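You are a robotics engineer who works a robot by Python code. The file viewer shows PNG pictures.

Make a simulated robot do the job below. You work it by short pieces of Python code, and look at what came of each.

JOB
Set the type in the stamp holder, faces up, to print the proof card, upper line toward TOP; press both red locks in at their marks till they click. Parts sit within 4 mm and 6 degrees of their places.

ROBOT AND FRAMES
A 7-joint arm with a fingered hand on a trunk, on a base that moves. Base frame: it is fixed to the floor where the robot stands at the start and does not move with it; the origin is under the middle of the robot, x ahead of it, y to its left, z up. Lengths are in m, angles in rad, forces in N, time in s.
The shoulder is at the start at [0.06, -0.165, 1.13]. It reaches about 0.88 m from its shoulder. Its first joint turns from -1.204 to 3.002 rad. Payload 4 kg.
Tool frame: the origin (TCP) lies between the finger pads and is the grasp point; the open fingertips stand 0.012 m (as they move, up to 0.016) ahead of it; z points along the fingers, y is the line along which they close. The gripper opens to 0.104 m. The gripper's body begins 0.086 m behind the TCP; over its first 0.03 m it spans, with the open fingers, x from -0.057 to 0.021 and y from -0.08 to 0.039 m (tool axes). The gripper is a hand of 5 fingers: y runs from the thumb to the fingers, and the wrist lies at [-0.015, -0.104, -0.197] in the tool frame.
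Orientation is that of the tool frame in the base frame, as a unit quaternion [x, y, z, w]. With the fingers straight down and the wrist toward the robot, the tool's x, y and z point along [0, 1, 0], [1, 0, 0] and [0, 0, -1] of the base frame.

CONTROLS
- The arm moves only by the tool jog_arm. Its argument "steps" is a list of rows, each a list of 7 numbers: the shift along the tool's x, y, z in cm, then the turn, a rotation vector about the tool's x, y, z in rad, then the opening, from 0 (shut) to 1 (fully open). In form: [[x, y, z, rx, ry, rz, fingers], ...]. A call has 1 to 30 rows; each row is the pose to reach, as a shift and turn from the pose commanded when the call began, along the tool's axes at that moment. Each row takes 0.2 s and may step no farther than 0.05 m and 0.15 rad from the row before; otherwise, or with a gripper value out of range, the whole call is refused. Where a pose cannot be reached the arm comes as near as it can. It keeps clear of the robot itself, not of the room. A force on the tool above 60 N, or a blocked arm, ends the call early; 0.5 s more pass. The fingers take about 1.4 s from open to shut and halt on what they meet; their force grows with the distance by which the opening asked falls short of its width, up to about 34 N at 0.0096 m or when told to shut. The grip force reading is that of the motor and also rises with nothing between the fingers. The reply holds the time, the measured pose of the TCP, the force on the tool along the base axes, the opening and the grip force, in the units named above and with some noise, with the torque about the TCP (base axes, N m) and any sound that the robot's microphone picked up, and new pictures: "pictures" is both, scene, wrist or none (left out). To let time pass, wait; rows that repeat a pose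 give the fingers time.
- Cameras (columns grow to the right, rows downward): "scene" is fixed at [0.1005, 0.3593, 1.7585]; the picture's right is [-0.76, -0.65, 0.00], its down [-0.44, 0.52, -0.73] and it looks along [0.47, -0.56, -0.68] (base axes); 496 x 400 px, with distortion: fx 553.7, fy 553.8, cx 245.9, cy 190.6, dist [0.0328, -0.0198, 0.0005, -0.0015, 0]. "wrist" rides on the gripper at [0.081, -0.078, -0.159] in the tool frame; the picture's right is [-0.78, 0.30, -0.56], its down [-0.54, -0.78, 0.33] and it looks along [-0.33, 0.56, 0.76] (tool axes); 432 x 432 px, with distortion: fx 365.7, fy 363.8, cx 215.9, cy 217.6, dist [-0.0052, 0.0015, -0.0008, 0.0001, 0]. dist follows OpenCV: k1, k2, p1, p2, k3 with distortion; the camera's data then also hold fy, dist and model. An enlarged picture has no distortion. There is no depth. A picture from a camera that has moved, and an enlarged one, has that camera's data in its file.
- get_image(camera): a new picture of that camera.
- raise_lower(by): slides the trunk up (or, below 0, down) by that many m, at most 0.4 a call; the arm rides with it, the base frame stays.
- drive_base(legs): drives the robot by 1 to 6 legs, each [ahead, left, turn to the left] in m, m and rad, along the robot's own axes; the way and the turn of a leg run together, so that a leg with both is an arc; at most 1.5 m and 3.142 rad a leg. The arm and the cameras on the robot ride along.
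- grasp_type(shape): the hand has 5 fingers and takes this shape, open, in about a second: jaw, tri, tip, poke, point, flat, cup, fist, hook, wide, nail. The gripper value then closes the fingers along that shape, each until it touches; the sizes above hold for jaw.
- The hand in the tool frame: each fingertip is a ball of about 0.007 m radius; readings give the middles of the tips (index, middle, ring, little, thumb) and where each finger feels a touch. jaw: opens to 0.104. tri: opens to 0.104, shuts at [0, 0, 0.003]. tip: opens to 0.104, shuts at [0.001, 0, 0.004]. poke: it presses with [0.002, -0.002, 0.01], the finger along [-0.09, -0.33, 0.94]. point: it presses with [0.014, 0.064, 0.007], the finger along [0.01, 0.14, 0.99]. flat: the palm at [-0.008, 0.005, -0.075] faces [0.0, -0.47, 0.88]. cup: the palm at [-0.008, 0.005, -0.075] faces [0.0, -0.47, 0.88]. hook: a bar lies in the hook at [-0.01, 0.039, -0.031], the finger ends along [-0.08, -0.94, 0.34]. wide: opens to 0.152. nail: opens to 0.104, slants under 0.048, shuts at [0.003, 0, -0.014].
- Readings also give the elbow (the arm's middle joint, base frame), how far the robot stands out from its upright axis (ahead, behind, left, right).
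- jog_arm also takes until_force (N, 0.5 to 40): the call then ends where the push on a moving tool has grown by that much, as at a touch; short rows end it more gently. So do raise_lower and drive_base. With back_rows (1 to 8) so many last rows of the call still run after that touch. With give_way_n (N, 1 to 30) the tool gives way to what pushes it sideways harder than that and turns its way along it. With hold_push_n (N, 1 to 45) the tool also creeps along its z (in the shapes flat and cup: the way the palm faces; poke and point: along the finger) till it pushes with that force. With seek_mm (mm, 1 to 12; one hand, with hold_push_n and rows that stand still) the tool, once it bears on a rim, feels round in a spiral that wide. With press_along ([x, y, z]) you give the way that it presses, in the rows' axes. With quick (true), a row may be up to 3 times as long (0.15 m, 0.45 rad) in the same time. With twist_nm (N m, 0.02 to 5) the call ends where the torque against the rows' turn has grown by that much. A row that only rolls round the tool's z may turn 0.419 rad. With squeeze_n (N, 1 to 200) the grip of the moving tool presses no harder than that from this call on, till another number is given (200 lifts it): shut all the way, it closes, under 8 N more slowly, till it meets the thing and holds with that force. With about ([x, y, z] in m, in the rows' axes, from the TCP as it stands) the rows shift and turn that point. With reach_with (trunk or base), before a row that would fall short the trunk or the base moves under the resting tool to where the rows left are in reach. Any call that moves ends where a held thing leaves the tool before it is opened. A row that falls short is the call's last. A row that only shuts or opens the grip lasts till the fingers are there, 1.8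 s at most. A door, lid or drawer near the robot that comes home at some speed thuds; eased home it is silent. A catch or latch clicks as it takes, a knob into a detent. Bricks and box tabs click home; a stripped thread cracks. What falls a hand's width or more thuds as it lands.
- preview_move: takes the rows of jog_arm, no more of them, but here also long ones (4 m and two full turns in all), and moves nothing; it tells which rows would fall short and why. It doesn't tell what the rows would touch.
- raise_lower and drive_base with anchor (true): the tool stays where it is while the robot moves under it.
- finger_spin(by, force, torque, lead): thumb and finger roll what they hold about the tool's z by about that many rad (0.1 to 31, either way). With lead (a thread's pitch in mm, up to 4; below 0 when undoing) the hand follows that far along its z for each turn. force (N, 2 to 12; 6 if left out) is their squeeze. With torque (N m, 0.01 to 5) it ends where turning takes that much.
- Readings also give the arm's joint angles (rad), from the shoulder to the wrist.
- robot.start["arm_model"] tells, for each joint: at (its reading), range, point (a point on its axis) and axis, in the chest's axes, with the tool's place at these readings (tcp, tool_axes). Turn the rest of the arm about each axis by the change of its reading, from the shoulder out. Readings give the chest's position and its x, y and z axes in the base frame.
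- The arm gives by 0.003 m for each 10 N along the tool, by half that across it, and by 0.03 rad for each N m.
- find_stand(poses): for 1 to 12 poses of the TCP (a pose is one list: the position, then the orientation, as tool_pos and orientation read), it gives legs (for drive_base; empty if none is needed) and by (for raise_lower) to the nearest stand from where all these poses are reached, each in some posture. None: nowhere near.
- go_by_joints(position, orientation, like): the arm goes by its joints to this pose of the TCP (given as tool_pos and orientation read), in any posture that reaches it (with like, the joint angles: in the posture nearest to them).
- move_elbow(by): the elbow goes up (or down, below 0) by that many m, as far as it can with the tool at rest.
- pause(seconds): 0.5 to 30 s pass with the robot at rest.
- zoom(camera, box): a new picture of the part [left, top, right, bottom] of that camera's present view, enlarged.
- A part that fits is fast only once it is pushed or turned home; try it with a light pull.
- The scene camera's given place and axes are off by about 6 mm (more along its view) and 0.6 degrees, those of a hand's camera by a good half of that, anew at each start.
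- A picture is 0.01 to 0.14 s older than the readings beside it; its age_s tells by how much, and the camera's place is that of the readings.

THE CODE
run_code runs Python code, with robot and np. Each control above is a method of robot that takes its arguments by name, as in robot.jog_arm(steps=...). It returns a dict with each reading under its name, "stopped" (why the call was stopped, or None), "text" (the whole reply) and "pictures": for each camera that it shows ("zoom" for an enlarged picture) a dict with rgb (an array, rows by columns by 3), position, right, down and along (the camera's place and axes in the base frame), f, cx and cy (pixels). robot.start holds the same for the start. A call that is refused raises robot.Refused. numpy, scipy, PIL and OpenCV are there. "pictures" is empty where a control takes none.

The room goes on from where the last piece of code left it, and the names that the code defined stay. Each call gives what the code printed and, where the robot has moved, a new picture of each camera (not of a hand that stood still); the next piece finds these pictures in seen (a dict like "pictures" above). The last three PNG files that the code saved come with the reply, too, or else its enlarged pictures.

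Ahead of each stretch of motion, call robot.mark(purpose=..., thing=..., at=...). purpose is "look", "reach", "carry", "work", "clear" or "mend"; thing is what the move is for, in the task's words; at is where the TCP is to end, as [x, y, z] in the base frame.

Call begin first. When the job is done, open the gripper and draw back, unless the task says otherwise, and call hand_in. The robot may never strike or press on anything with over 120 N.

Request:
begin()

```text
The code runs in /workdir/runs/start0.
time: 0.0
tool_pos: [0.4157, -0.2393, 1.1218]
orientation: [0.707, 0.707, 0.0, -0.001]
wrist_force: [0.0, -0.1, 0.1]
ft_torque: [0.02, 0.03, 0.0]
finger_gap: 0.1036
gripper_force: 0.1
shape: jaw
fingertips: [[0.0058, 0.058, 0.0032], [-0.0108, 0.059, 0.0044], [-0.028, 0.0593, 0.0002], [-0.0425, 0.0568, -0.0191], [-0.0011, -0.0592, 0.002]]
joint angles: [1.271, 1.107, -0.456, 2.243, -1.742, 1.97, -2.264]
elbow: [0.2189, -0.4629, 1.1015]
trunk travel left (down, up): [-0.625, 0.285]
robot x, y, heading: [-0.0002, -0.0042, 0.002]
stands out: [0.491, 0.24, 0.24, 0.549]
chest position: [0.0018, -0.0039, 1.1294]
chest axes: [[1.0, 0.0, -0.0018], [0.0, 1.0, 0.0033], [0.0018, -0.0033, 1.0]]
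at 0 s; pictures: scene, wrist
```

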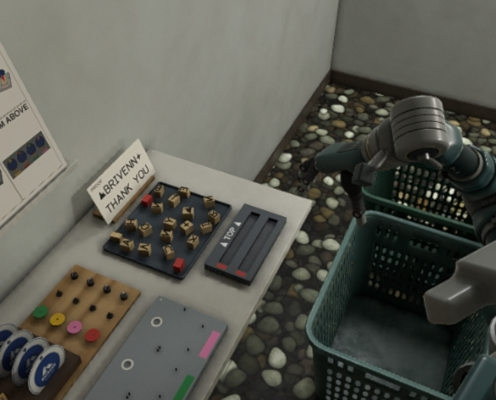

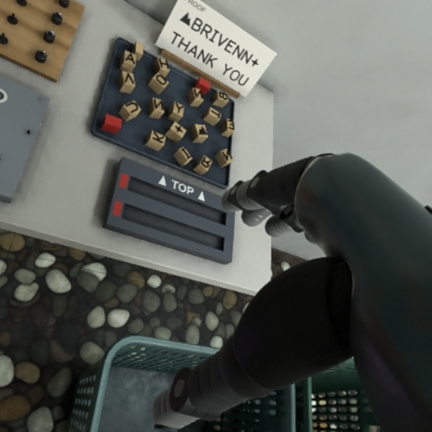

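```python
import numpy as np, cv2
from PIL import Image
print(robot.start.keys())
for k,v in robot.start.items():
    if k!='pictures': print(k, v)
for c,p in robot.start['pictures'].items():
    print(c,{k:(v if k!='rgb' else v.shape) for k,v in p.items()})
z1=robot.zoom(camera='scene',box=[80,130,200,250])
z2=robot.zoom(camera='scene',box=[100,175,240,285])
z3=robot.zoom(camera='scene',box=[195,190,305,300])
for z in (z1,z2,z3):
    print({k:(v if k!='rgb' else v.shape) for k,v in z['pictures']['zoom'].items()})
```

```text
dict_keys(['stopped', 'text', 'time', 'tool_pos', 'orientation', 'wrist_force', 'ft_torque', 'finger_gap', 'gripper_force', 'shape', 'fingertips', 'joint angles', 'elbow', 'trunk travel left (down, up)', 'robot x, y, heading', 'stands out', 'chest position', 'chest axes', 'pictures', 'arm_model'])
stopped None
text time: 0.0
tool_pos: [0.4157, -0.2393, 1.1218]
orientation: [0.707, 0.707, 0.0, -0.001]
wrist_force: [0.0, -0.1, 0.1]
ft_torque: [0.02, 0.03, 0.0]
finger_gap: 0.1036
gripper_force: 0.1
shape: jaw
fingertips: [[0.0058, 0.058, 0.0032], [-0.0108, 0.059, 0.0044], [-0.028, 0.0593, 0.0002], [-0.0425, 0.0568, -0.0191], [-0.0011, -0.0592, 0.002]]
joint angles: [1.271, 1.107, -0.456, 2.243, -1.742, 1.97, -2.264]
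elbow: [0.2189, -0.4629, 1.1015]
trunk travel left (down, up): [-0.625, 0.285]
robot x, y, heading: [-0.0002, -0.0042, 0.002]
stands out: [0.491, 0.24, 0.24, 0.549]
chest position: [0.0018, -0.0039, 1.1294]
chest axes: [[1.0, 0.0, -0.0018], [0.0, 1.0, 0.0033], [0.0018, -0.0033, 1.0]]
time 0.0
tool_pos [0.4157, -0.2393, 1.1218]
orientation [0.707, 0.707, 0.0, -0.001]
wrist_force [0.0, -0.1, 0.1]
ft_torque [0.02, 0.03, 0.0]
finger_gap 0.1036
gripper_force 0.1
shape jaw
fingertips [[0.0058, 0.058, 0.0032], [-0.0108, 0.059, 0.0044], [-0.028, 0.0593, 0.0002], [-0.0425, 0.0568, -0.0191], [-0.0011, -0.0592, 0.002]]
joint angles [1.271, 1.107, -0.456, 2.243, -1.742, 1.97, -2.264]
elbow [0.2189, -0.4629, 1.1015]
trunk travel left (down, up) [-0.625, 0.285]
robot x, y, heading [-0.0002, -0.0042, 0.002]
stands out [0.491, 0.24, 0.24, 0.549]
chest position [0.0018, -0.0039, 1.1294]
chest axes [[1.0, 0.0, -0.0018], [0.0, 1.0, 0.0033], [0.0018, -0.0033, 1.0]]
arm_model {'at': [1.2706, 1.10706, -0.45483, 2.24275, -1.74201, 1.96978, -2.26352], 'range': [[-1.15192, 2.96706], [-0.40143, 2.56563], [-2.56563, 2.56563], [0.03491, 2.51327], [-2.86234, 2.86234], [-2.00713, 2.00713], [-3.00197, 3.00197]], 'point': [[0.058, -0.0913, 0.0003], [0.058, -0.1613, 0.0005], [0.1016, -0.2526, -0.0126], [0.2162, -0.4615, -0.0283], [0.2548, -0.4001, 0.0466], [0.3058, -0.245, 0.1904], [0.339, -0.2452, 0.1466]], 'axis': [[0.0, -1.0, 0.0033], [-0.294, -0.0031, -0.9558], [0.4276, -0.8948, -0.1286], [-0.6387, -0.3997, 0.6574], [0.2344, 0.7128, 0.6611], [-0.6133, 0.636, -0.4683], [0.604, -0.0045, -0.797]], 'slides': [False, False, False, False, False, False, False], 'tcp': [0.4108, -0.2311, -0.0066], 'tool_axes': [[0.0, 1.0, -0.0056], [1.0, 0.0, 0.0027], [0.0027, -0.0056, -1.0]]}
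scene {'position': array([0.1005, 0.3593, 1.7585]), 'right': array([-0.7621, -0.6474,  0.    ]), 'down': array([-0.4415,  0.5197, -0.7314]), 'along': array([ 0.4735, -0.5574, -0.682 ]), 'f': 553.7, 'cx': 245.9, 'cy': 190.6, 'fy': 553.8, 'dist': array([ 0.0328, -0.0198,  0.0005, -0.0015,  0.    ]), 'model': 'radial', 'age_s': 0.04, 'rgb': (400, 496, 3)}
wrist {'position': array([ 0.3367, -0.1576,  1.2788]), 'right': array([ 0.2971, -0.7765,  0.5556]), 'down': array([-0.7772, -0.5347, -0.3317]), 'along': array([ 0.5546, -0.3333, -0.7624]), 'f': 365.7, 'cx': 215.9, 'cy': 217.6, 'fy': 363.8, 'dist': array([-0.0052,  0.0015, -0.0008,  0.0001,  0.    ]), 'model': 'radial', 'age_s': 0.026, 'rgb': (432, 432, 3)}
{'position': array([0.1005, 0.3593, 1.7585]), 'right': array([-0.7621, -0.6474,  0.    ]), 'down': array([-0.4415,  0.5197, -0.7314]), 'along': array([ 0.4735, -0.5574, -0.682 ]), 'f': 1821.6, 'cx': 595.0, 'cy': 198.9, 'age_s': 0.04, 'rgb': (394, 496, 3)}
{'position': array([0.1005, 0.3593, 1.7585]), 'right': array([-0.7621, -0.6474,  0.    ]), 'down': array([-0.4415,  0.5197, -0.7314]), 'along': array([ 0.4735, -0.5574, -0.682 ]), 'f': 1967.1, 'cx': 516.6, 'cy': 57.4, 'age_s': 0.04, 'rgb': (394, 496, 3)}
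{'position': array([0.1005, 0.3593, 1.7585]), 'right': array([-0.7621, -0.6474,  0.    ]), 'down': array([-0.4415,  0.5197, -0.7314]), 'along': array([ 0.4735, -0.5574, -0.682 ]), 'f': 1988.5, 'cx': 233.2, 'cy': 2.0, 'age_s': 0.04, 'rgb': (394, 496, 3)}
at 0 s; pictures: 002_zoom.png, 003_zoom.png, 004_zoom.png
```

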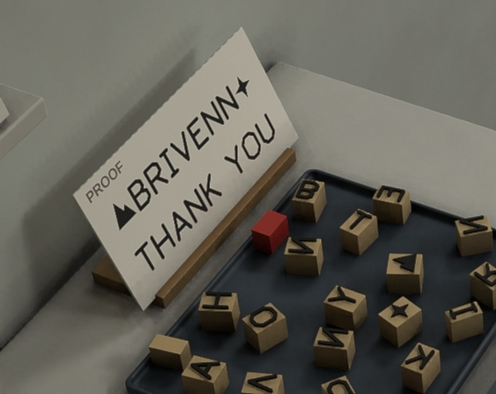

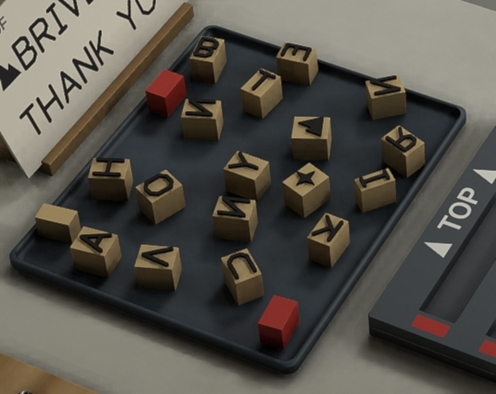

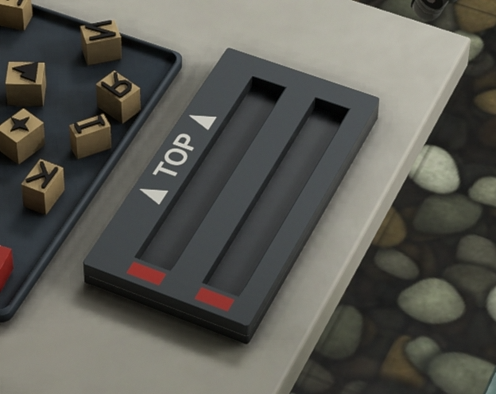

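```python
z1=robot.zoom(camera='wrist',box=[85,30,245,190])
z2=robot.zoom(camera='wrist',box=[95,145,245,275])
z3=robot.zoom(camera='wrist',box=[150,0,290,110])
for z in (z1,z2,z3):
    print({k:(v if k!='rgb' else v.shape) for k,v in z['pictures']['zoom'].items()})
```

```text
{'position': array([ 0.3367, -0.1576,  1.2788]), 'right': array([ 0.2971, -0.7765,  0.5556]), 'down': array([-0.7772, -0.5347, -0.3317]), 'along': array([ 0.5546, -0.3333, -0.7624]), 'f': 981.8, 'cx': 352.7, 'cy': 506.4, 'age_s': 0.026, 'rgb': (432, 432, 3)}
{'position': array([ 0.3367, -0.1576,  1.2788]), 'right': array([ 0.2971, -0.7765,  0.5556]), 'down': array([-0.7772, -0.5347, -0.3317]), 'along': array([ 0.5546, -0.3333, -0.7624]), 'f': 1051.8, 'cx': 348.1, 'cy': 237.7, 'age_s': 0.026, 'rgb': (432, 432, 3)}
{'position': array([ 0.3367, -0.1576,  1.2788]), 'right': array([ 0.2971, -0.7765,  0.5556]), 'down': array([-0.7772, -0.5347, -0.3317]), 'along': array([ 0.5546, -0.3333, -0.7624]), 'f': 1127.3, 'cx': 203.3, 'cy': 680.3, 'age_s': 0.026, 'rgb': (432, 432, 3)}
at 0 s; pictures: 005_zoom.png, 006_zoom.png, 007_zoom.png
```

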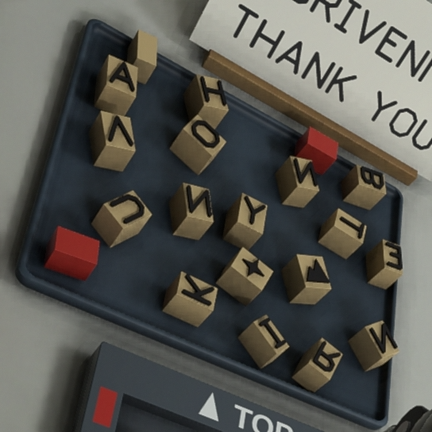

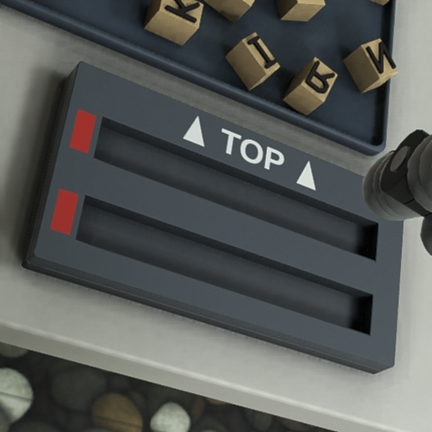

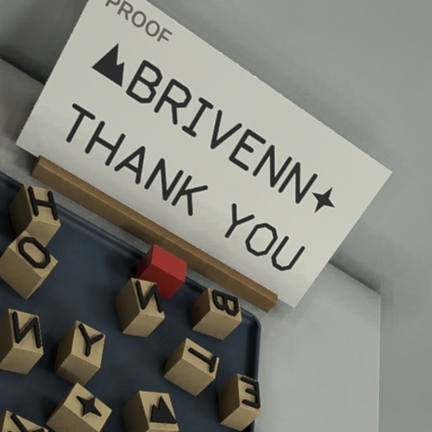

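```python
import os, pickle
from scipy.spatial.transform import Rotation as Rot
from scipy.optimize import least_squares
def Rcam(p): return np.array([p['right'],p['down'],p['along']],float)
def proj(p,X):
    X=np.atleast_2d(X); c=(X-np.array(p['position']))@Rcam(p).T
    x=c[:,0]/c[:,2]; y=c[:,1]/c[:,2]
    if 'dist' in p and p['dist'] is not None:
        k1,k2,p1,p2,k3=p['dist']; r2=x*x+y*y; s=1+k1*r2+k2*r2*r2+k3*r2**3
        x,y=x*s+2*p1*x*y+p2*(r2+2*x*x), y*s+p1*(r2+2*y*y)+2*p2*x*y
    return np.stack([p['f']*x+p['cx'],p.get('fy',p['f'])*y+p['cy']],1)
def ray(p,uv):
    x=(uv[0]-p['cx'])/p['f']; y=(uv[1]-p['cy'])/p.get('fy',p['f'])
    if 'dist' in p and p['dist'] is not None:
        q=cv2.undistortPoints(np.array([[[x,y]]],float),np.eye(3),np.array(p['dist'],float))[0,0]; x,y=q
    d=np.linalg.solve(Rcam(p),np.array([x,y,1.])); return np.array(p['position'],float),d/np.linalg.norm(d)
def onz(p,uv,z):
    o,d=ray(p,uv); return o+d*(z-o[2])/d[2]
def tri(obs):
    A=np.zeros((3,3));b=np.zeros(3);L=[]
    for p,uv in obs:
        o,d=ray(p,uv);M=np.eye(3)-np.outer(d,d);A+=M;b+=M@o;L.append((o,M))
    X=np.linalg.solve(A,b); return X,[np.linalg.norm(M@(X-o)) for o,M in L]
def zm(cam,box): return robot.zoom(camera=cam,box=[float(b) for b in box])['pictures']['zoom']
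def save(name,a,scale=1):
    if scale!=1: a=cv2.resize(a,None,fx=scale,fy=scale,interpolation=cv2.INTER_CUBIC)
    Image.fromarray(a).save(name)
S3=zm('scene',[195,190,305,300]); W2=zm('wrist',[95,145,245,275])
prs=[((128,272),(83,110)),((147,270),(83,132)),((215,300),(64,211)),((252,76),(378,221)),((285,87),(375,260)),((316,97),(373,294)),((350,108),(370,335)),((226,47),(403,175)),((248,325),(23,254))]
for a,b in prs:
    X,e=tri([(S3,a),(W2,b)]);print(a,b,X.round(4),np.round(e,4))
```

```text
(128, 272) (83, 110) [ 0.6594 -0.1985  0.7953] [0.0006 0.0006]
(147, 270) (83, 132) [ 0.6474 -0.2043  0.7991] [0.0023 0.0023]
(215, 300) (64, 211) [ 0.603  -0.2166  0.7951] [0.0016 0.0016]
(252, 76) (378, 221) [ 0.7184 -0.3877  0.7859] [0.0008 0.0008]
(285, 87) (375, 260) [ 0.6973 -0.3984  0.7797] [0.0001 0.0001]
(316, 97) (373, 294) [ 0.6755 -0.4053  0.779 ] [0.0001 0.0001]
(350, 108) (370, 335) [ 0.653  -0.4154  0.7743] [0.0006 0.0006]
(226, 47) (403, 175) [ 0.7338 -0.3776  0.8148] [0.0031 0.0031]
(248, 325) (23, 254) [ 0.5682 -0.2089  0.8049] [0.0037 0.0037]
at 0 s; pictures: 008_zoom.png, 009_zoom.png
```

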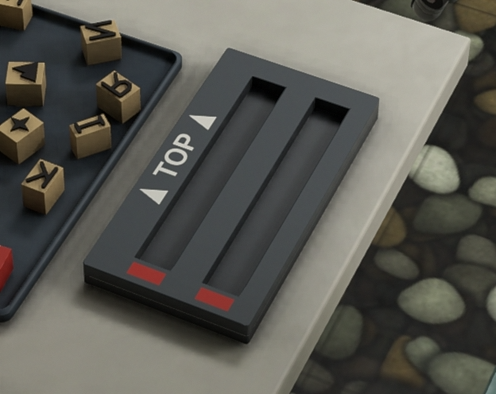

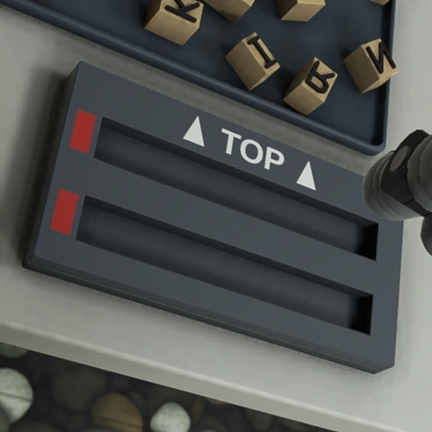

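```python
def tiles(cam,box,size=72,ov=10):
    l,t,r,b=box; out=[]
    w=size if cam=='wrist' else size*496/400; h=size
    nx=max(1,int(np.ceil((r-l-ov)/(w-ov)))); ny=max(1,int(np.ceil((b-t-ov)/(h-ov))))
    for y in np.linspace(t,b-h,ny):
        for x in np.linspace(l,r-w,nx):
            out.append(zm(cam,[x,y,x+w,y+h]))
    return out
def topview(ps,c,z,W,H,res,ang=0.):
    # image up = direction ang from +x ; right = 90deg clockwise
    up=np.array([np.cos(ang),np.sin(ang),0]); rt=np.array([np.sin(ang),-np.cos(ang),0])
    u,v=np.meshgrid(np.arange(W)-W/2,np.arange(H)-H/2)
    X=np.array([c[0],c[1],z])+u[...,None]*res*rt-v[...,None]*res*up
    acc=np.zeros((H,W,3)); ws=np.zeros((H,W))
    for p in ps:
        q=proj(p,X.reshape(-1,3)).reshape(H,W,2).astype(np.float32)
        h,w=p['rgb'].shape[:2]
        wt=np.clip(np.minimum(np.minimum(q[...,0],w-1-q[...,0]),np.minimum(q[...,1],h-1-q[...,1])),0,30)
        im=cv2.remap(p['rgb'],q[...,0],q[...,1],cv2.INTER_CUBIC)
        acc+=im*wt[...,None]; ws+=wt
    return np.clip(acc/np.maximum(ws,1e-6)[...,None],0,255).astype(np.uint8)
TS=tiles('scene',[95,165,295,295],size=67)
TW0=tiles('wrist',[85,30,245,270],size=72)
print(len(TS),len(TW0))
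save('a.png',topview(TS,(0.78,-0.24),0.79,1100,1100,0.0004,0.3))
save('b.png',topview(TW0,(0.78,-0.24),0.79,1100,1100,0.0004,0.3))
```

```text
9 12
at 0 s; pictures: a.png, b.png
```

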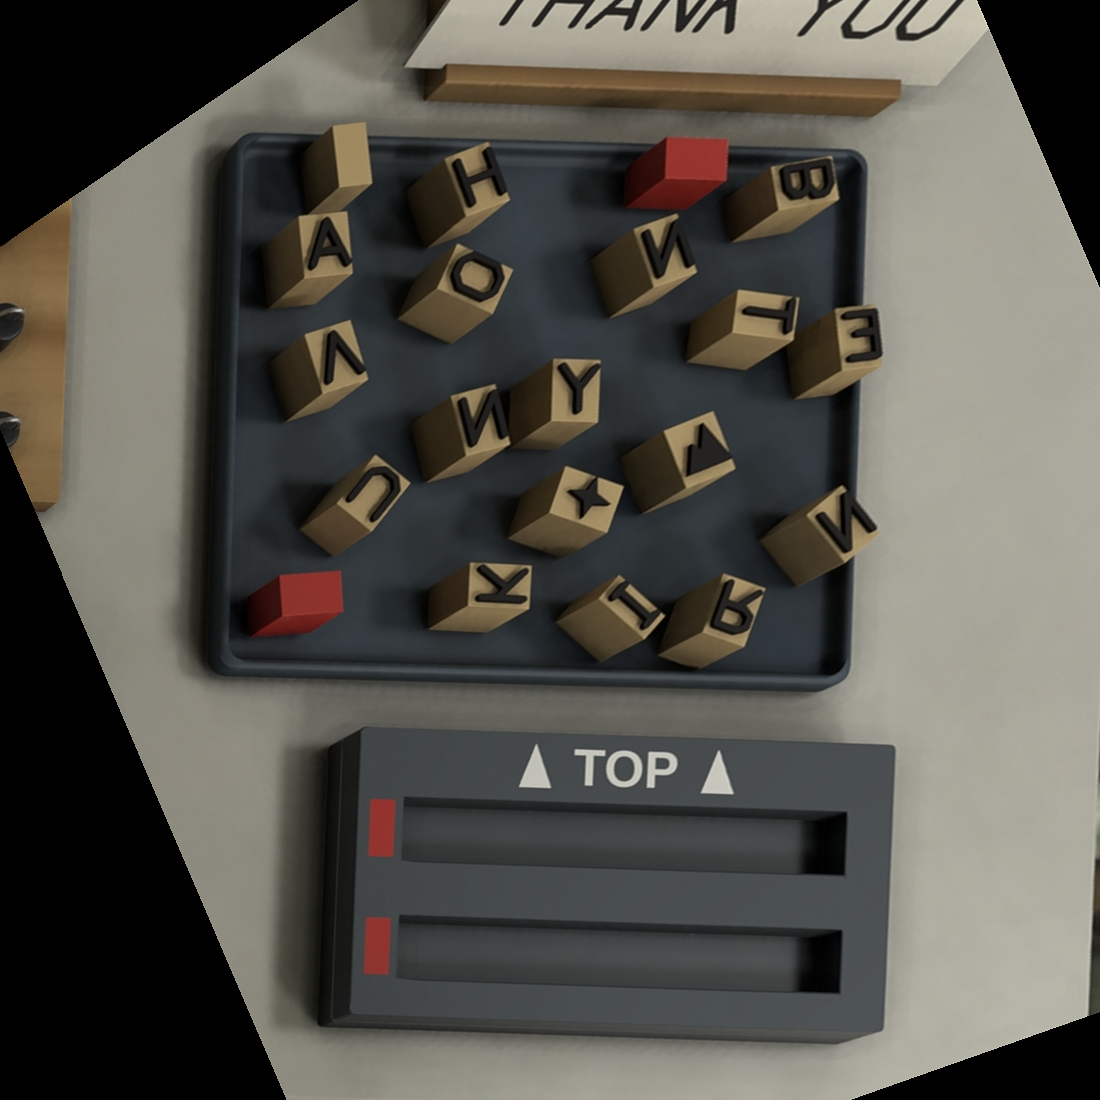

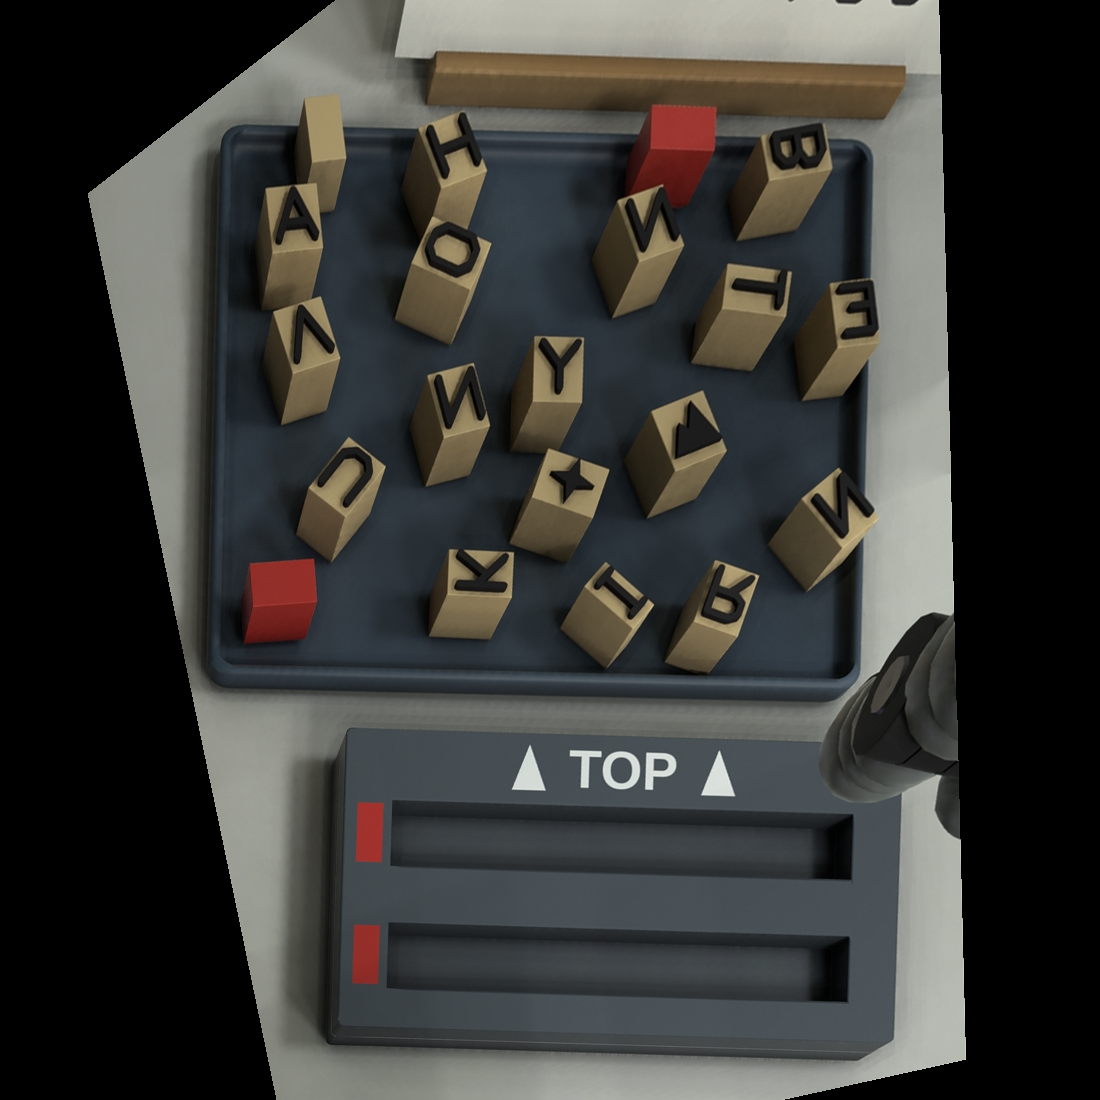

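```python
sc=robot.start['pictures']['scene']; wr=robot.start['pictures']['wrist']
save('a.png',sc['rgb'],2.4)
zz=zm('scene',[0,30,140,240]); save('b.png',zz['rgb'],2)
for uv in [(313,202),(200,400),(150,149)]:
    print('table',uv,onz(sc,uv,0.79).round(3))
for uv in [(308,335),(365,213),(496,250),(430,395)]:
    print('basket',uv,[onz(sc,uv,z).round(3) for z in (0.2,0.3,0.4,0.5)])
print(tri([(sc,(362,213)),(wr,(297,372))]), tri([(sc,(308,335)),(wr,(110,345))]))
for uv in [(0,232),(270,292)]: print(onz(wr,uv,0.79).round(3))
```

```text
table (313, 202) [ 0.618 -0.509  0.79 ]
table (200, 400) [0.475 0.047 0.79 ]
table (150, 149) [ 1.087 -0.389  0.79 ]
basket (308, 335) [array([ 0.589, -0.525,  0.2  ]), array([ 0.558, -0.468,  0.3  ]), array([ 0.526, -0.411,  0.4  ]), array([ 0.495, -0.355,  0.5  ])]
basket (365, 213) [array([ 0.74 , -1.121,  0.2  ]), array([ 0.699, -1.026,  0.3  ]), array([ 0.658, -0.931,  0.4  ]), array([ 0.617, -0.836,  0.5  ])]
basket (496, 250) [array([ 0.272, -1.268,  0.2  ]), array([ 0.261, -1.163,  0.3  ]), array([ 0.25 , -1.059,  0.4  ]), array([ 0.239, -0.954,  0.5  ])]
basket (430, 395) [array([ 0.198, -0.594,  0.2  ]), array([ 0.192, -0.533,  0.3  ]), array([ 0.186, -0.471,  0.4  ]), array([ 0.179, -0.41 ,  0.5  ])]
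(array([ 0.57354249, -0.7353397 ,  0.63192404]), [np.float64(0.022147723464158196), np.float64(0.022147723464158)]) (array([ 0.50377189, -0.39171592,  0.44136846]), [np.float64(0.010234552510029426), np.float64(0.01023455251002959)])
[ 0.491 -0.111  0.79 ]
[ 0.624 -0.522  0.79 ]
at 0 s; pictures: a.png, b.png
```

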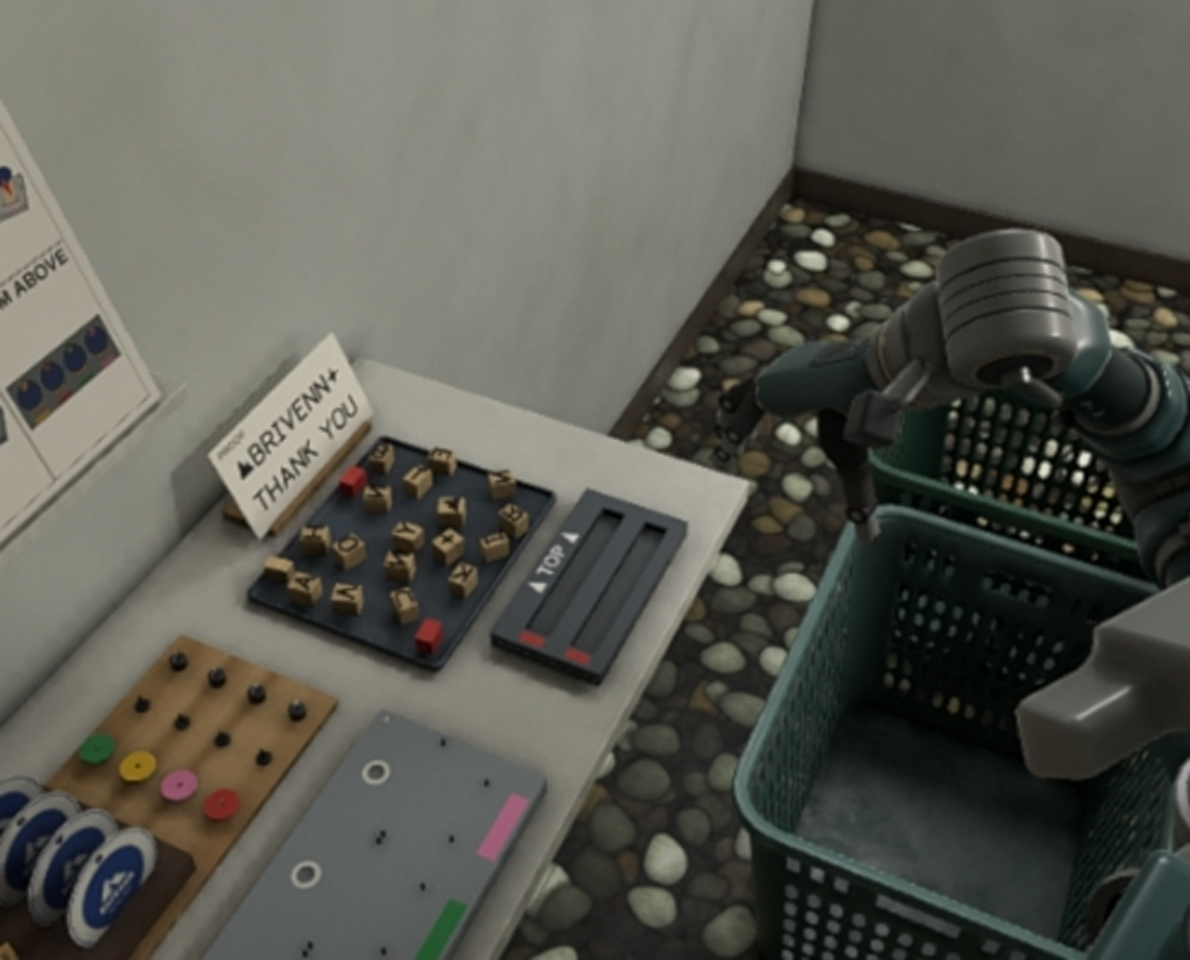

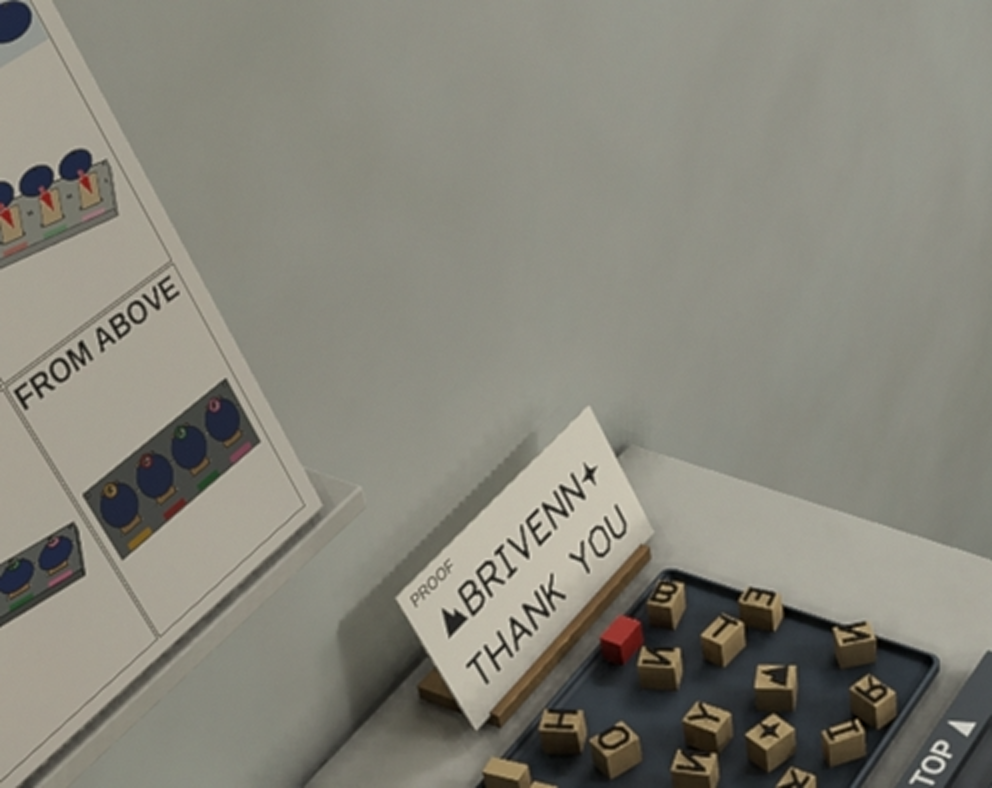

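```python
AM=robot.start['arm_model']
q0=np.array(AM['at']); PT=np.array(AM['point']); AX=np.array(AM['axis']); AX/=np.linalg.norm(AX,axis=1)[:,None]
RNG=np.array(AM['range']); T0=np.array(AM['tcp']); 
u_,s_,v_=np.linalg.svd(np.array(AM['tool_axes']).T); R0=u_@v_
def rod(a,t):
    K=np.array([[0,-a[2],a[1]],[a[2],0,-a[0]],[-a[1],a[0],0]]); return np.eye(3)+np.sin(t)*K+(1-np.cos(t))*K@K
def fk(q):
    R=np.eye(3);t=np.zeros(3);ps=[];axs=[]
    for i in range(7):
        ps.append(R@PT[i]+t); axs.append(R@AX[i])
        Ri=rod(AX[i],q[i]-q0[i]); t=R@(PT[i]-Ri@PT[i])+t; R=R@Ri
    return R@T0+t,R@R0,np.array(ps),np.array(axs)
def Rdown(yaw):
    y=np.array([np.cos(yaw),np.sin(yaw),0]); z=np.array([0,0,-1.]); return np.stack([np.cross(y,z),y,z],1)
def ik(p,R,qs,iters=60,mar=0.05):
    q=np.array(qs,float)
    for it in range(iters):
        P,Q,ps,axs=fk(q)
        e=np.r_[p-P,0.3*Rot.from_matrix(R@Q.T).as_rotvec()]
        if np.linalg.norm(e)<1e-4: break
        J=np.vstack([np.cross(axs,P-ps).T,0.3*axs.T])
        free=np.ones(7)
        for k in range(3):
            Jf=J*free
            dq=Jf.T@np.linalg.solve(Jf@Jf.T+1e-4*np.eye(6),e)
            bad=((q+dq<RNG[:,0]+mar)&(dq<0)&(q<=RNG[:,0]+mar+1e-6))|((q+dq>RNG[:,1]-mar)&(dq>0)&(q>=RNG[:,1]-mar-1e-6))
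            if not bad.any(): break
            free[bad]=0
        m=np.abs(dq).max()
        if m>0.3: dq*=0.3/m
        q=np.clip(q+dq,RNG[:,0]+mar,RNG[:,1]-mar)
    return q,np.linalg.norm(e)
P,Q,ps,axs=fk(q0); print(ps.round(3)); print(np.linalg.norm(ps[3]-ps[1]),np.linalg.norm(ps[5]-ps[3]))
print(Q.T@(ps[5]-P), Q.T@axs[6], Q.T@(ps[6]-P))
def tochest(p,R,base):
    x,y,h,zc=base; Rb=rod(np.array([0,0,1.]),h); return Rb.T@(np.array(p)-np.array([x,y,zc])),Rb.T@R
def yawrange(p,base,A=0.27):
    out=[]
    pc,Rc=tochest(p,Rdown(A+0.6),base); qs,e=ik(pc,Rc,q0,200)
    for sg in (-1,1):
        q=qs.copy(); last=None
        for d in np.arange(0,4,0.1):
            pc,Rc=tochest(p,Rdown(A+0.6+sg*d),base); q,e=ik(pc,Rc,q)
            if e>1e-3: break
            last=0.6+sg*d
        out.append(None if last is None else round(np.degrees(last)))
    return out
pts={'holdL':(0.60,-0.22,0.84),'holdR':(0.69,-0.37,0.84),'trayNL':(0.72,-0.14,0.83),'trayFL':(0.89,-0.10,0.83),'trayFR':(0.94,-0.29,0.83),'trayNR':(0.78,-0.32,0.83)}
for base in [(0,0,0,1.13),(0.2,0,0,1.13),(0.2,0,0,1.0),(0.2,0,0.27,1.05),(0.25,0,0,1.05),(0.25,0,-0.4,1.05),(0.25,0.0,0.27,1.2)]:
    print(base,{k:yawrange(v,base) for k,v in pts.items()})
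```

```text
[[ 0.058 -0.091  0.   ]
 [ 0.058 -0.161  0.   ]
 [ 0.102 -0.253 -0.013]
 [ 0.216 -0.462 -0.028]
 [ 0.255 -0.4    0.047]
 [ 0.306 -0.245  0.19 ]
 [ 0.339 -0.245  0.147]]
0.34055354938687693 0.3205153662463003
[-0.01500375 -0.10446783 -0.19720185] [-3.22488536e-05  6.01832290e-01  7.98622498e-01] [-0.01495823 -0.07138621 -0.15331194]
(0, 0, 0, 1.13) {'holdL': [None, None], 'holdR': [None, None], 'trayNL': [None, None], 'trayFL': [None, None], 'trayFR': [None, None], 'trayNR': [None, None]}
(0.2, 0, 0, 1.13) {'holdL': [34, 74], 'holdR': [None, None], 'trayNL': [None, None], 'trayFL': [None, None], 'trayFR': [None, None], 'trayNR': [None, None]}
(0.2, 0, 0, 1.0) {'holdL': [None, None], 'holdR': [None, None], 'trayNL': [None, None], 'trayFL': [None, None], 'trayFR': [None, None], 'trayNR': [None, None]}
(0.2, 0, 0.27, 1.05) {'holdL': [11, 74], 'holdR': [-189, 109], 'trayNL': [None, None], 'trayFL': [None, None], 'trayFR': [None, None], 'trayNR': [-189, 109]}
(0.25, 0, 0, 1.05) {'holdL': [23, 57], 'holdR': [-189, 69], 'trayNL': [None, None], 'trayFL': [None, None], 'trayFR': [None, None], 'trayNR': [None, None]}
(0.25, 0, -0.4, 1.05) {'holdL': [None, None], 'holdR': [None, None], 'trayNL': [None, None], 'trayFL': [None, None], 'trayFR': [None, None], 'trayNR': [None, None]}
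(0.25, 0.0, 0.27, 1.2) {'holdL': [6, 109], 'holdR': [-57, 103], 'trayNL': [-189, 34], 'trayFL': [None, None], 'trayFR': [None, None], 'trayNR': [-23, 74]}
at 0 s; pictures: none, as the robot has not moved
```

```python
SH=PT[1].copy(); WR0=PT[5].copy(); WT=R0.T@(WR0-T0)
def wrap(a): return (a+np.pi)%(2*np.pi)-np.pi
def sp1(w,u,v):
    u=u-w*(w@u); v=v-w*(w@v); return np.arctan2(w@np.cross(u,v),u@v)
def dec3(w1,w2,w3,R):
    # R = rod(w1,a) rod(w2,b) rod(w3,c)
    u=w3; v=R@w3; d=w1@w2
    al=(d*(w2@u)-w1@v)/(d*d-1); be=(d*(w1@v)-w2@u)/(d*d-1); cr=np.cross(w1,w2)
    g2=(1-al*al-be*be-2*al*be*d)/(cr@cr)
    if g2<0: return []
    out=[]
    for s in (1,-1):
        c=al*w1+be*w2+s*np.sqrt(g2)*cr
        b=sp1(w2,u,c); a=sp1(w1,c,v); Rr=(rod(w1,a)@rod(w2,b)).T@R
        x=np.cross(w3,w2); out.append((a,b,sp1(w3,x,Rr@x)))
    return out
_q4=np.linspace(0.25,RNG[3,1],400); _w=np.array([PT[3]+rod(AX[3],a-q0[3])@(WR0-PT[3])-SH for a in _q4]); _d=np.linalg.norm(_w,axis=1)
def ikall(p,R,n=36):
    w=p+R@WT-SH; d=np.linalg.norm(w)
    if d>_d.max() or d<_d.min(): return np.zeros((0,7))
    q4=np.interp(d,_d[::-1],_q4[::-1]); R4=rod(AX[3],q4-q0[3]); w0=PT[3]+R4@(WR0-PT[3])-SH
    a=np.cross(w0,w); an=np.linalg.norm(a); Ra=rod(a/an,np.arctan2(an,w0@w))
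    out=[]
    for ph in np.linspace(-np.pi,np.pi,n,endpoint=False):
        Rs=rod(w/d,ph)@Ra
        for s in dec3(AX[0],AX[1],AX[2],Rs):
            qa=q0[:3]+s; qa=np.array([wrap(qa[0]-0.9)+0.9,wrap(qa[1]-1.08)+1.08,wrap(qa[2])])
            if (qa<RNG[:3,0]).any() or (qa>RNG[:3,1]).any(): continue
            for t in dec3(AX[4],AX[5],AX[6],(Rs@R4).T@R@R0.T):
                qb=wrap(q0[4:]+t)
                if (qb<RNG[4:,0]).any() or (qb>RNG[4:,1]).any(): continue
                out.append(np.r_[qa,q4,qb])
    return np.array(out).reshape(-1,7)
print(_d.max(),_d.min())
np.set_printoptions(precision=3,suppress=True,linewidth=170)
print(ikall(T0,R0,24))
base=(0.22,0.0,0.1,1.13)
for yaw in range(-180,181,30):
    pc,Rc=tochest((0.65,-0.3,0.84),Rdown(0.27+np.radians(yaw)),base); Qs=ikall(pc,Rc,24)
    Qs=Qs[Qs[:,5]>0] if len(Qs) else Qs
    print(yaw,len(Qs))
    if len(Qs):
        el=np.array([fk(q)[2][3] for q in Qs]); sel=np.argsort(el[:,2])
        for i in sel[[0,len(sel)//2,-1]]: print('   ',Qs[i],el[i])
```

```text
0.6597010997205155 0.2427206690483889
[[ 0.206  2.414  0.093  2.243  2.007 -0.784  0.726]
 [ 0.206  2.414  0.093  2.243 -1.134  0.784 -2.415]
 [ 0.145  2.189  0.266  2.243  1.839 -1.011  0.833]
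 [ 0.145  2.189  0.266  2.243 -1.302  1.011 -2.309]
 [-0.042  1.978  0.557  2.243  1.715 -1.247  0.888]
 [-0.042  1.978  0.557  2.243 -1.427  1.247 -2.254]
 [ 2.553  1.314 -1.937  2.243  1.609 -1.488  0.91 ]
 [ 2.553  1.314 -1.937  2.243 -1.532  1.488 -2.232]
 [-0.589  1.827  1.205  2.243  1.609 -1.488  0.91 ]
 [-0.589  1.827  1.205  2.243 -1.532  1.488 -2.232]
 [ 1.68   1.284 -0.965  2.243  1.508 -1.73   0.907]
 [ 1.68   1.284 -0.965  2.243 -1.633  1.73  -2.234]
 [ 1.271  1.107 -0.455  2.243  1.399 -1.97   0.878]
 [ 1.271  1.107 -0.455  2.243 -1.742  1.97  -2.264]]
-180 9
    [ 1.363  1.118 -1.576  1.666 -1.426  1.986  0.418] [ 0.221 -0.458 -0.033]
    [-1.125  2.203  0.63   1.666 -1.109  1.607  0.297] [ 0.255 -0.428  0.078]
    [-0.934  2.552  0.127  1.666 -0.734  1.29   0.057] [ 0.298 -0.348  0.154]
-150 5
    [ 0.685 -0.36   0.688  1.835  1.645  1.982 -1.899] [ 0.275 -0.054 -0.239]
    [ 1.836  1.039 -2.207  1.835 -1.507  1.789  0.048] [ 0.241 -0.446  0.039]
    [-0.941  2.434  0.312  1.835 -1.2    1.373 -0.043] [ 0.281 -0.377  0.141]
-120 5
    [ 0.437 -0.226  0.419  2.033  1.965  1.984 -2.254] [ 0.216 -0.094 -0.294]
    [ 1.943  1.059 -2.34   2.033 -1.784  1.717 -0.275] [ 0.23  -0.451  0.054]
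    [-0.867  2.461  0.243  2.033 -1.527  1.263 -0.237] [ 0.274 -0.371  0.16 ]
-90 8
    [ 0.243 -0.021  0.292  2.216  2.411  1.99  -2.497] [ 0.159 -0.161 -0.325]
    [ 2.092  1.142 -2.524  2.216 -2.101  1.575 -0.632] [ 0.198 -0.465  0.063]
    [-0.775  2.426  0.129  2.216 -1.935  1.141 -0.422] [ 0.253 -0.382  0.172]
-60 10
    [ 0.172 -0.024  0.436  2.328  2.787  1.847 -2.928] [ 0.135 -0.163 -0.331]
    [-0.743  1.855  0.276  2.328 -2.4    1.32  -1.074] [ 0.14  -0.486  0.063]
    [-0.672  2.551 -0.154  2.328 -2.443  0.815 -0.446] [ 0.248 -0.353  0.209]
-30 12
    [-0.049  0.385  0.446  2.324 -2.779  1.749 -2.927] [ 0.061 -0.298 -0.311]
    [ 0.066  1.75  -0.535  2.324 -2.497  0.925 -1.644] [ 0.072 -0.497  0.053]
    [ 2.133 -0.086  2.451  2.324  2.51   0.896  0.829] [ 0.353 -0.144  0.169]
0 18
    [ 0.131  0.208  0.68   2.207 -2.554  1.911  2.639] [ 0.117 -0.245 -0.324]
    [ 0.73   1.757 -1.161  2.207 -2.093  0.566 -2.538] [ 0.034 -0.499  0.04 ]
    [-0.57   2.505 -0.51   2.207  2.179  0.432  0.005] [ 0.217 -0.37   0.217]
30 18
    [ 0.094  0.442  0.613  2.022 -2.121  1.92   2.385] [ 0.103 -0.318 -0.298]
    [ 1.8   -0.082  2.076  2.022  1.893  1.604  0.485] [ 0.391 -0.151  0.069]
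    [2.427 0.516 2.564 2.022 1.363 0.705 0.431] [ 0.261 -0.338  0.21 ]
60 15
    [ 0.118  0.673  0.43   1.824 -1.788  1.935  2.061] [ 0.107 -0.381 -0.255]
    [ 1.788 -0.037  2.073  1.824  1.595  1.681  0.194] [ 0.392 -0.166  0.065]
    [-0.673  2.427 -0.407  1.824  0.552  0.749  0.703] [ 0.229 -0.389  0.187]
90 13
    [ 0.245  0.874  0.118  1.658 -1.558  1.987  1.681] [ 0.13  -0.424 -0.204]
    [ 1.769 -0.05   2.081  1.658  1.325  1.71  -0.096] [ 0.394 -0.162  0.058]
    [-0.798  2.461 -0.273  1.658  0.237  1.006  0.587] [ 0.258 -0.379  0.17 ]
120 11
    [ 0.694  1.177 -0.697  1.564 -1.266  1.864  1.222] [ 0.161 -0.471 -0.098]
    [-1.053  2.015  0.552  1.564 -0.727  1.389  0.919] [ 0.201 -0.464  0.064]
    [-0.895  2.536 -0.16   1.564 -0.012  1.18   0.373] [ 0.287 -0.357  0.16 ]
150 11
    [ 1.393 -0.335  1.614  1.567  1.226  1.874 -0.945] [ 0.38  -0.069 -0.058]
    [ 2.007  1.02  -2.504  1.567 -0.896  1.55   0.601] [ 0.235 -0.445  0.067]
    [-0.939  2.455  0.103  1.567 -0.489  1.307  0.308] [ 0.283 -0.375  0.142]
180 9
    [ 1.363  1.118 -1.576  1.666 -1.426  1.986  0.418] [ 0.221 -0.458 -0.033]
    [-1.125  2.203  0.63   1.666 -1.109  1.607  0.297] [ 0.255 -0.428  0.078]
    [-0.934  2.552  0.127  1.666 -0.734  1.29   0.057] [ 0.298 -0.348  0.154]
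at 0 s; pictures: none, as the robot has not moved
```

```python
def tv2w(uv,c,z,W,H,res,ang):
    up=np.array([np.cos(ang),np.sin(ang),0]); rt=np.array([np.sin(ang),-np.cos(ang),0])
    return np.array([c[0],c[1],z])+(uv[0]-W/2)*res*rt-(uv[1]-H/2)*res*up
tva=((0.78,-0.24),0.79,1100,1100,0.0004,0.3)
cor={ 'hold':[((371,799),(358,802)),((395,800),(383,803)),((393,857),(382,862)),((369,856),(356,861)),((366,917),(354,925)),((389,975),(378,984)),((364,974),(352,983)),
 ((403,798),(392,800)),((401,859),(390,864)),((847,813),(853,815)),((845,875),(851,880)),((399,915),(388,923)),((397,977),(386,987)),((842,931),(850,937)),((840,993),(848,1002)),((537,743),(530,744)),((720,749),(719,750))],
 'top':[((332,124),(304,97)),((366,123),(339,96)),((371,182),(346,158)),((337,184),(310,160)),((299,214),(266,186)),((348,211),(317,183)),((353,268),(323,242)),((352,321),(321,297)),((369,374),(340,353)),((554,359),(534,336)),((601,360),(583,337)),((598,419),(581,400)),((713,412),(703,391)),((735,465),(727,446)),((567,467),(547,448)),((623,486),(609,468)),((531,565),(514,552)),((742,290),(729,264)),((832,157),(823,123)),((378,456),(348,438)),((409,484),(385,467)),((765,586),(760,573)),((723,574),(715,561))],
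 'bot':[((273,309),(267,310)),((289,420),(282,423)),((427,482),(425,485)),((452,342),(450,344)),((615,317),(617,317)),((643,512),(648,516)),((797,585),(807,590)),((601,660),(607,668)),((334,557),(331,562)),((732,241),(739,239)),((795,398),(803,400)),((430,630),(430,636)),((687,359),(692,363))]}
cs=np.array(sc['position']); cw=np.array(wr['position'])
def resid(x,ret=False):
    r=[x[0:3]/0.006,x[3:6]/0.008,x[6:9]/0.003,x[9:12]/0.004]
    Rs=Rot.from_rotvec(x[3:6]).as_matrix(); Rw=Rot.from_rotvec(x[9:12]).as_matrix()
    for k,(g,L) in enumerate(cor.items()):
        z=x[12+k]
        for a,b in L:
            d1=Rs@(tv2w(a,*tva)-cs); d2=Rw@(tv2w(b,*tva)-cw); o1=cs+x[0:3]; o2=cw+x[6:9]
            r.append(((o1+d1*(z-o1[2])/d1[2])-(o2+d2*(z-o2[2])/d2[2]))[:2]/0.0005)
    return np.concatenate(r)
s=least_squares(resid,np.r_[np.zeros(12),0.8,0.8,0.8]); x=s.x
print(x.round(4).tolist(), np.sqrt(np.diag(np.linalg.inv(s.jac.T@s.jac)))[12:]*1000, s.fun[12:].std())
Rw=Rot.from_rotvec(x[9:12]).as_matrix()
def w_at(b,z):
    d=Rw@(tv2w(b,*tva)-cw); o=cw+x[6:9]; return o+d*(z-o[2])/d[2]
H=[w_at(b,x[12]) for a,b in cor['hold']]
print('slot',np.linalg.norm(H[9]-H[7]),np.linalg.norm(H[8]-H[7]),np.linalg.norm(H[11]-H[7]),H[7],H[9],np.arctan2(*(H[7]-H[9])[[1,0]])-np.pi/2)
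x0cal=x.copy()
save('a.png',topview(TW0,(0.80,-0.13),0.79,1200,1200,0.00013,0.3)[:, :])
save('b.png',topview(TW0,(0.83,-0.29),0.79,1200,1300,0.00018,0.3))
save('c.png',zm('scene',[200,250,330,400])['rgb'],2)
```

```text
[0.0021, -0.0073, 0.0008, -0.0022, 0.0056, -0.0008, -0.0005, 0.0018, -0.0002, 0.0059, -0.0035, -0.0001, 0.8262, 0.8364, 0.8162] [5.824 5.754 5.912] 0.9999684665577897
slot 0.17052964108690932 0.023814388791191472 0.04575911150977476 [ 0.643 -0.201  0.826] [ 0.687 -0.366  0.826] 0.264426875519177
at 0 s; pictures: a.png, b.png, c.png
```

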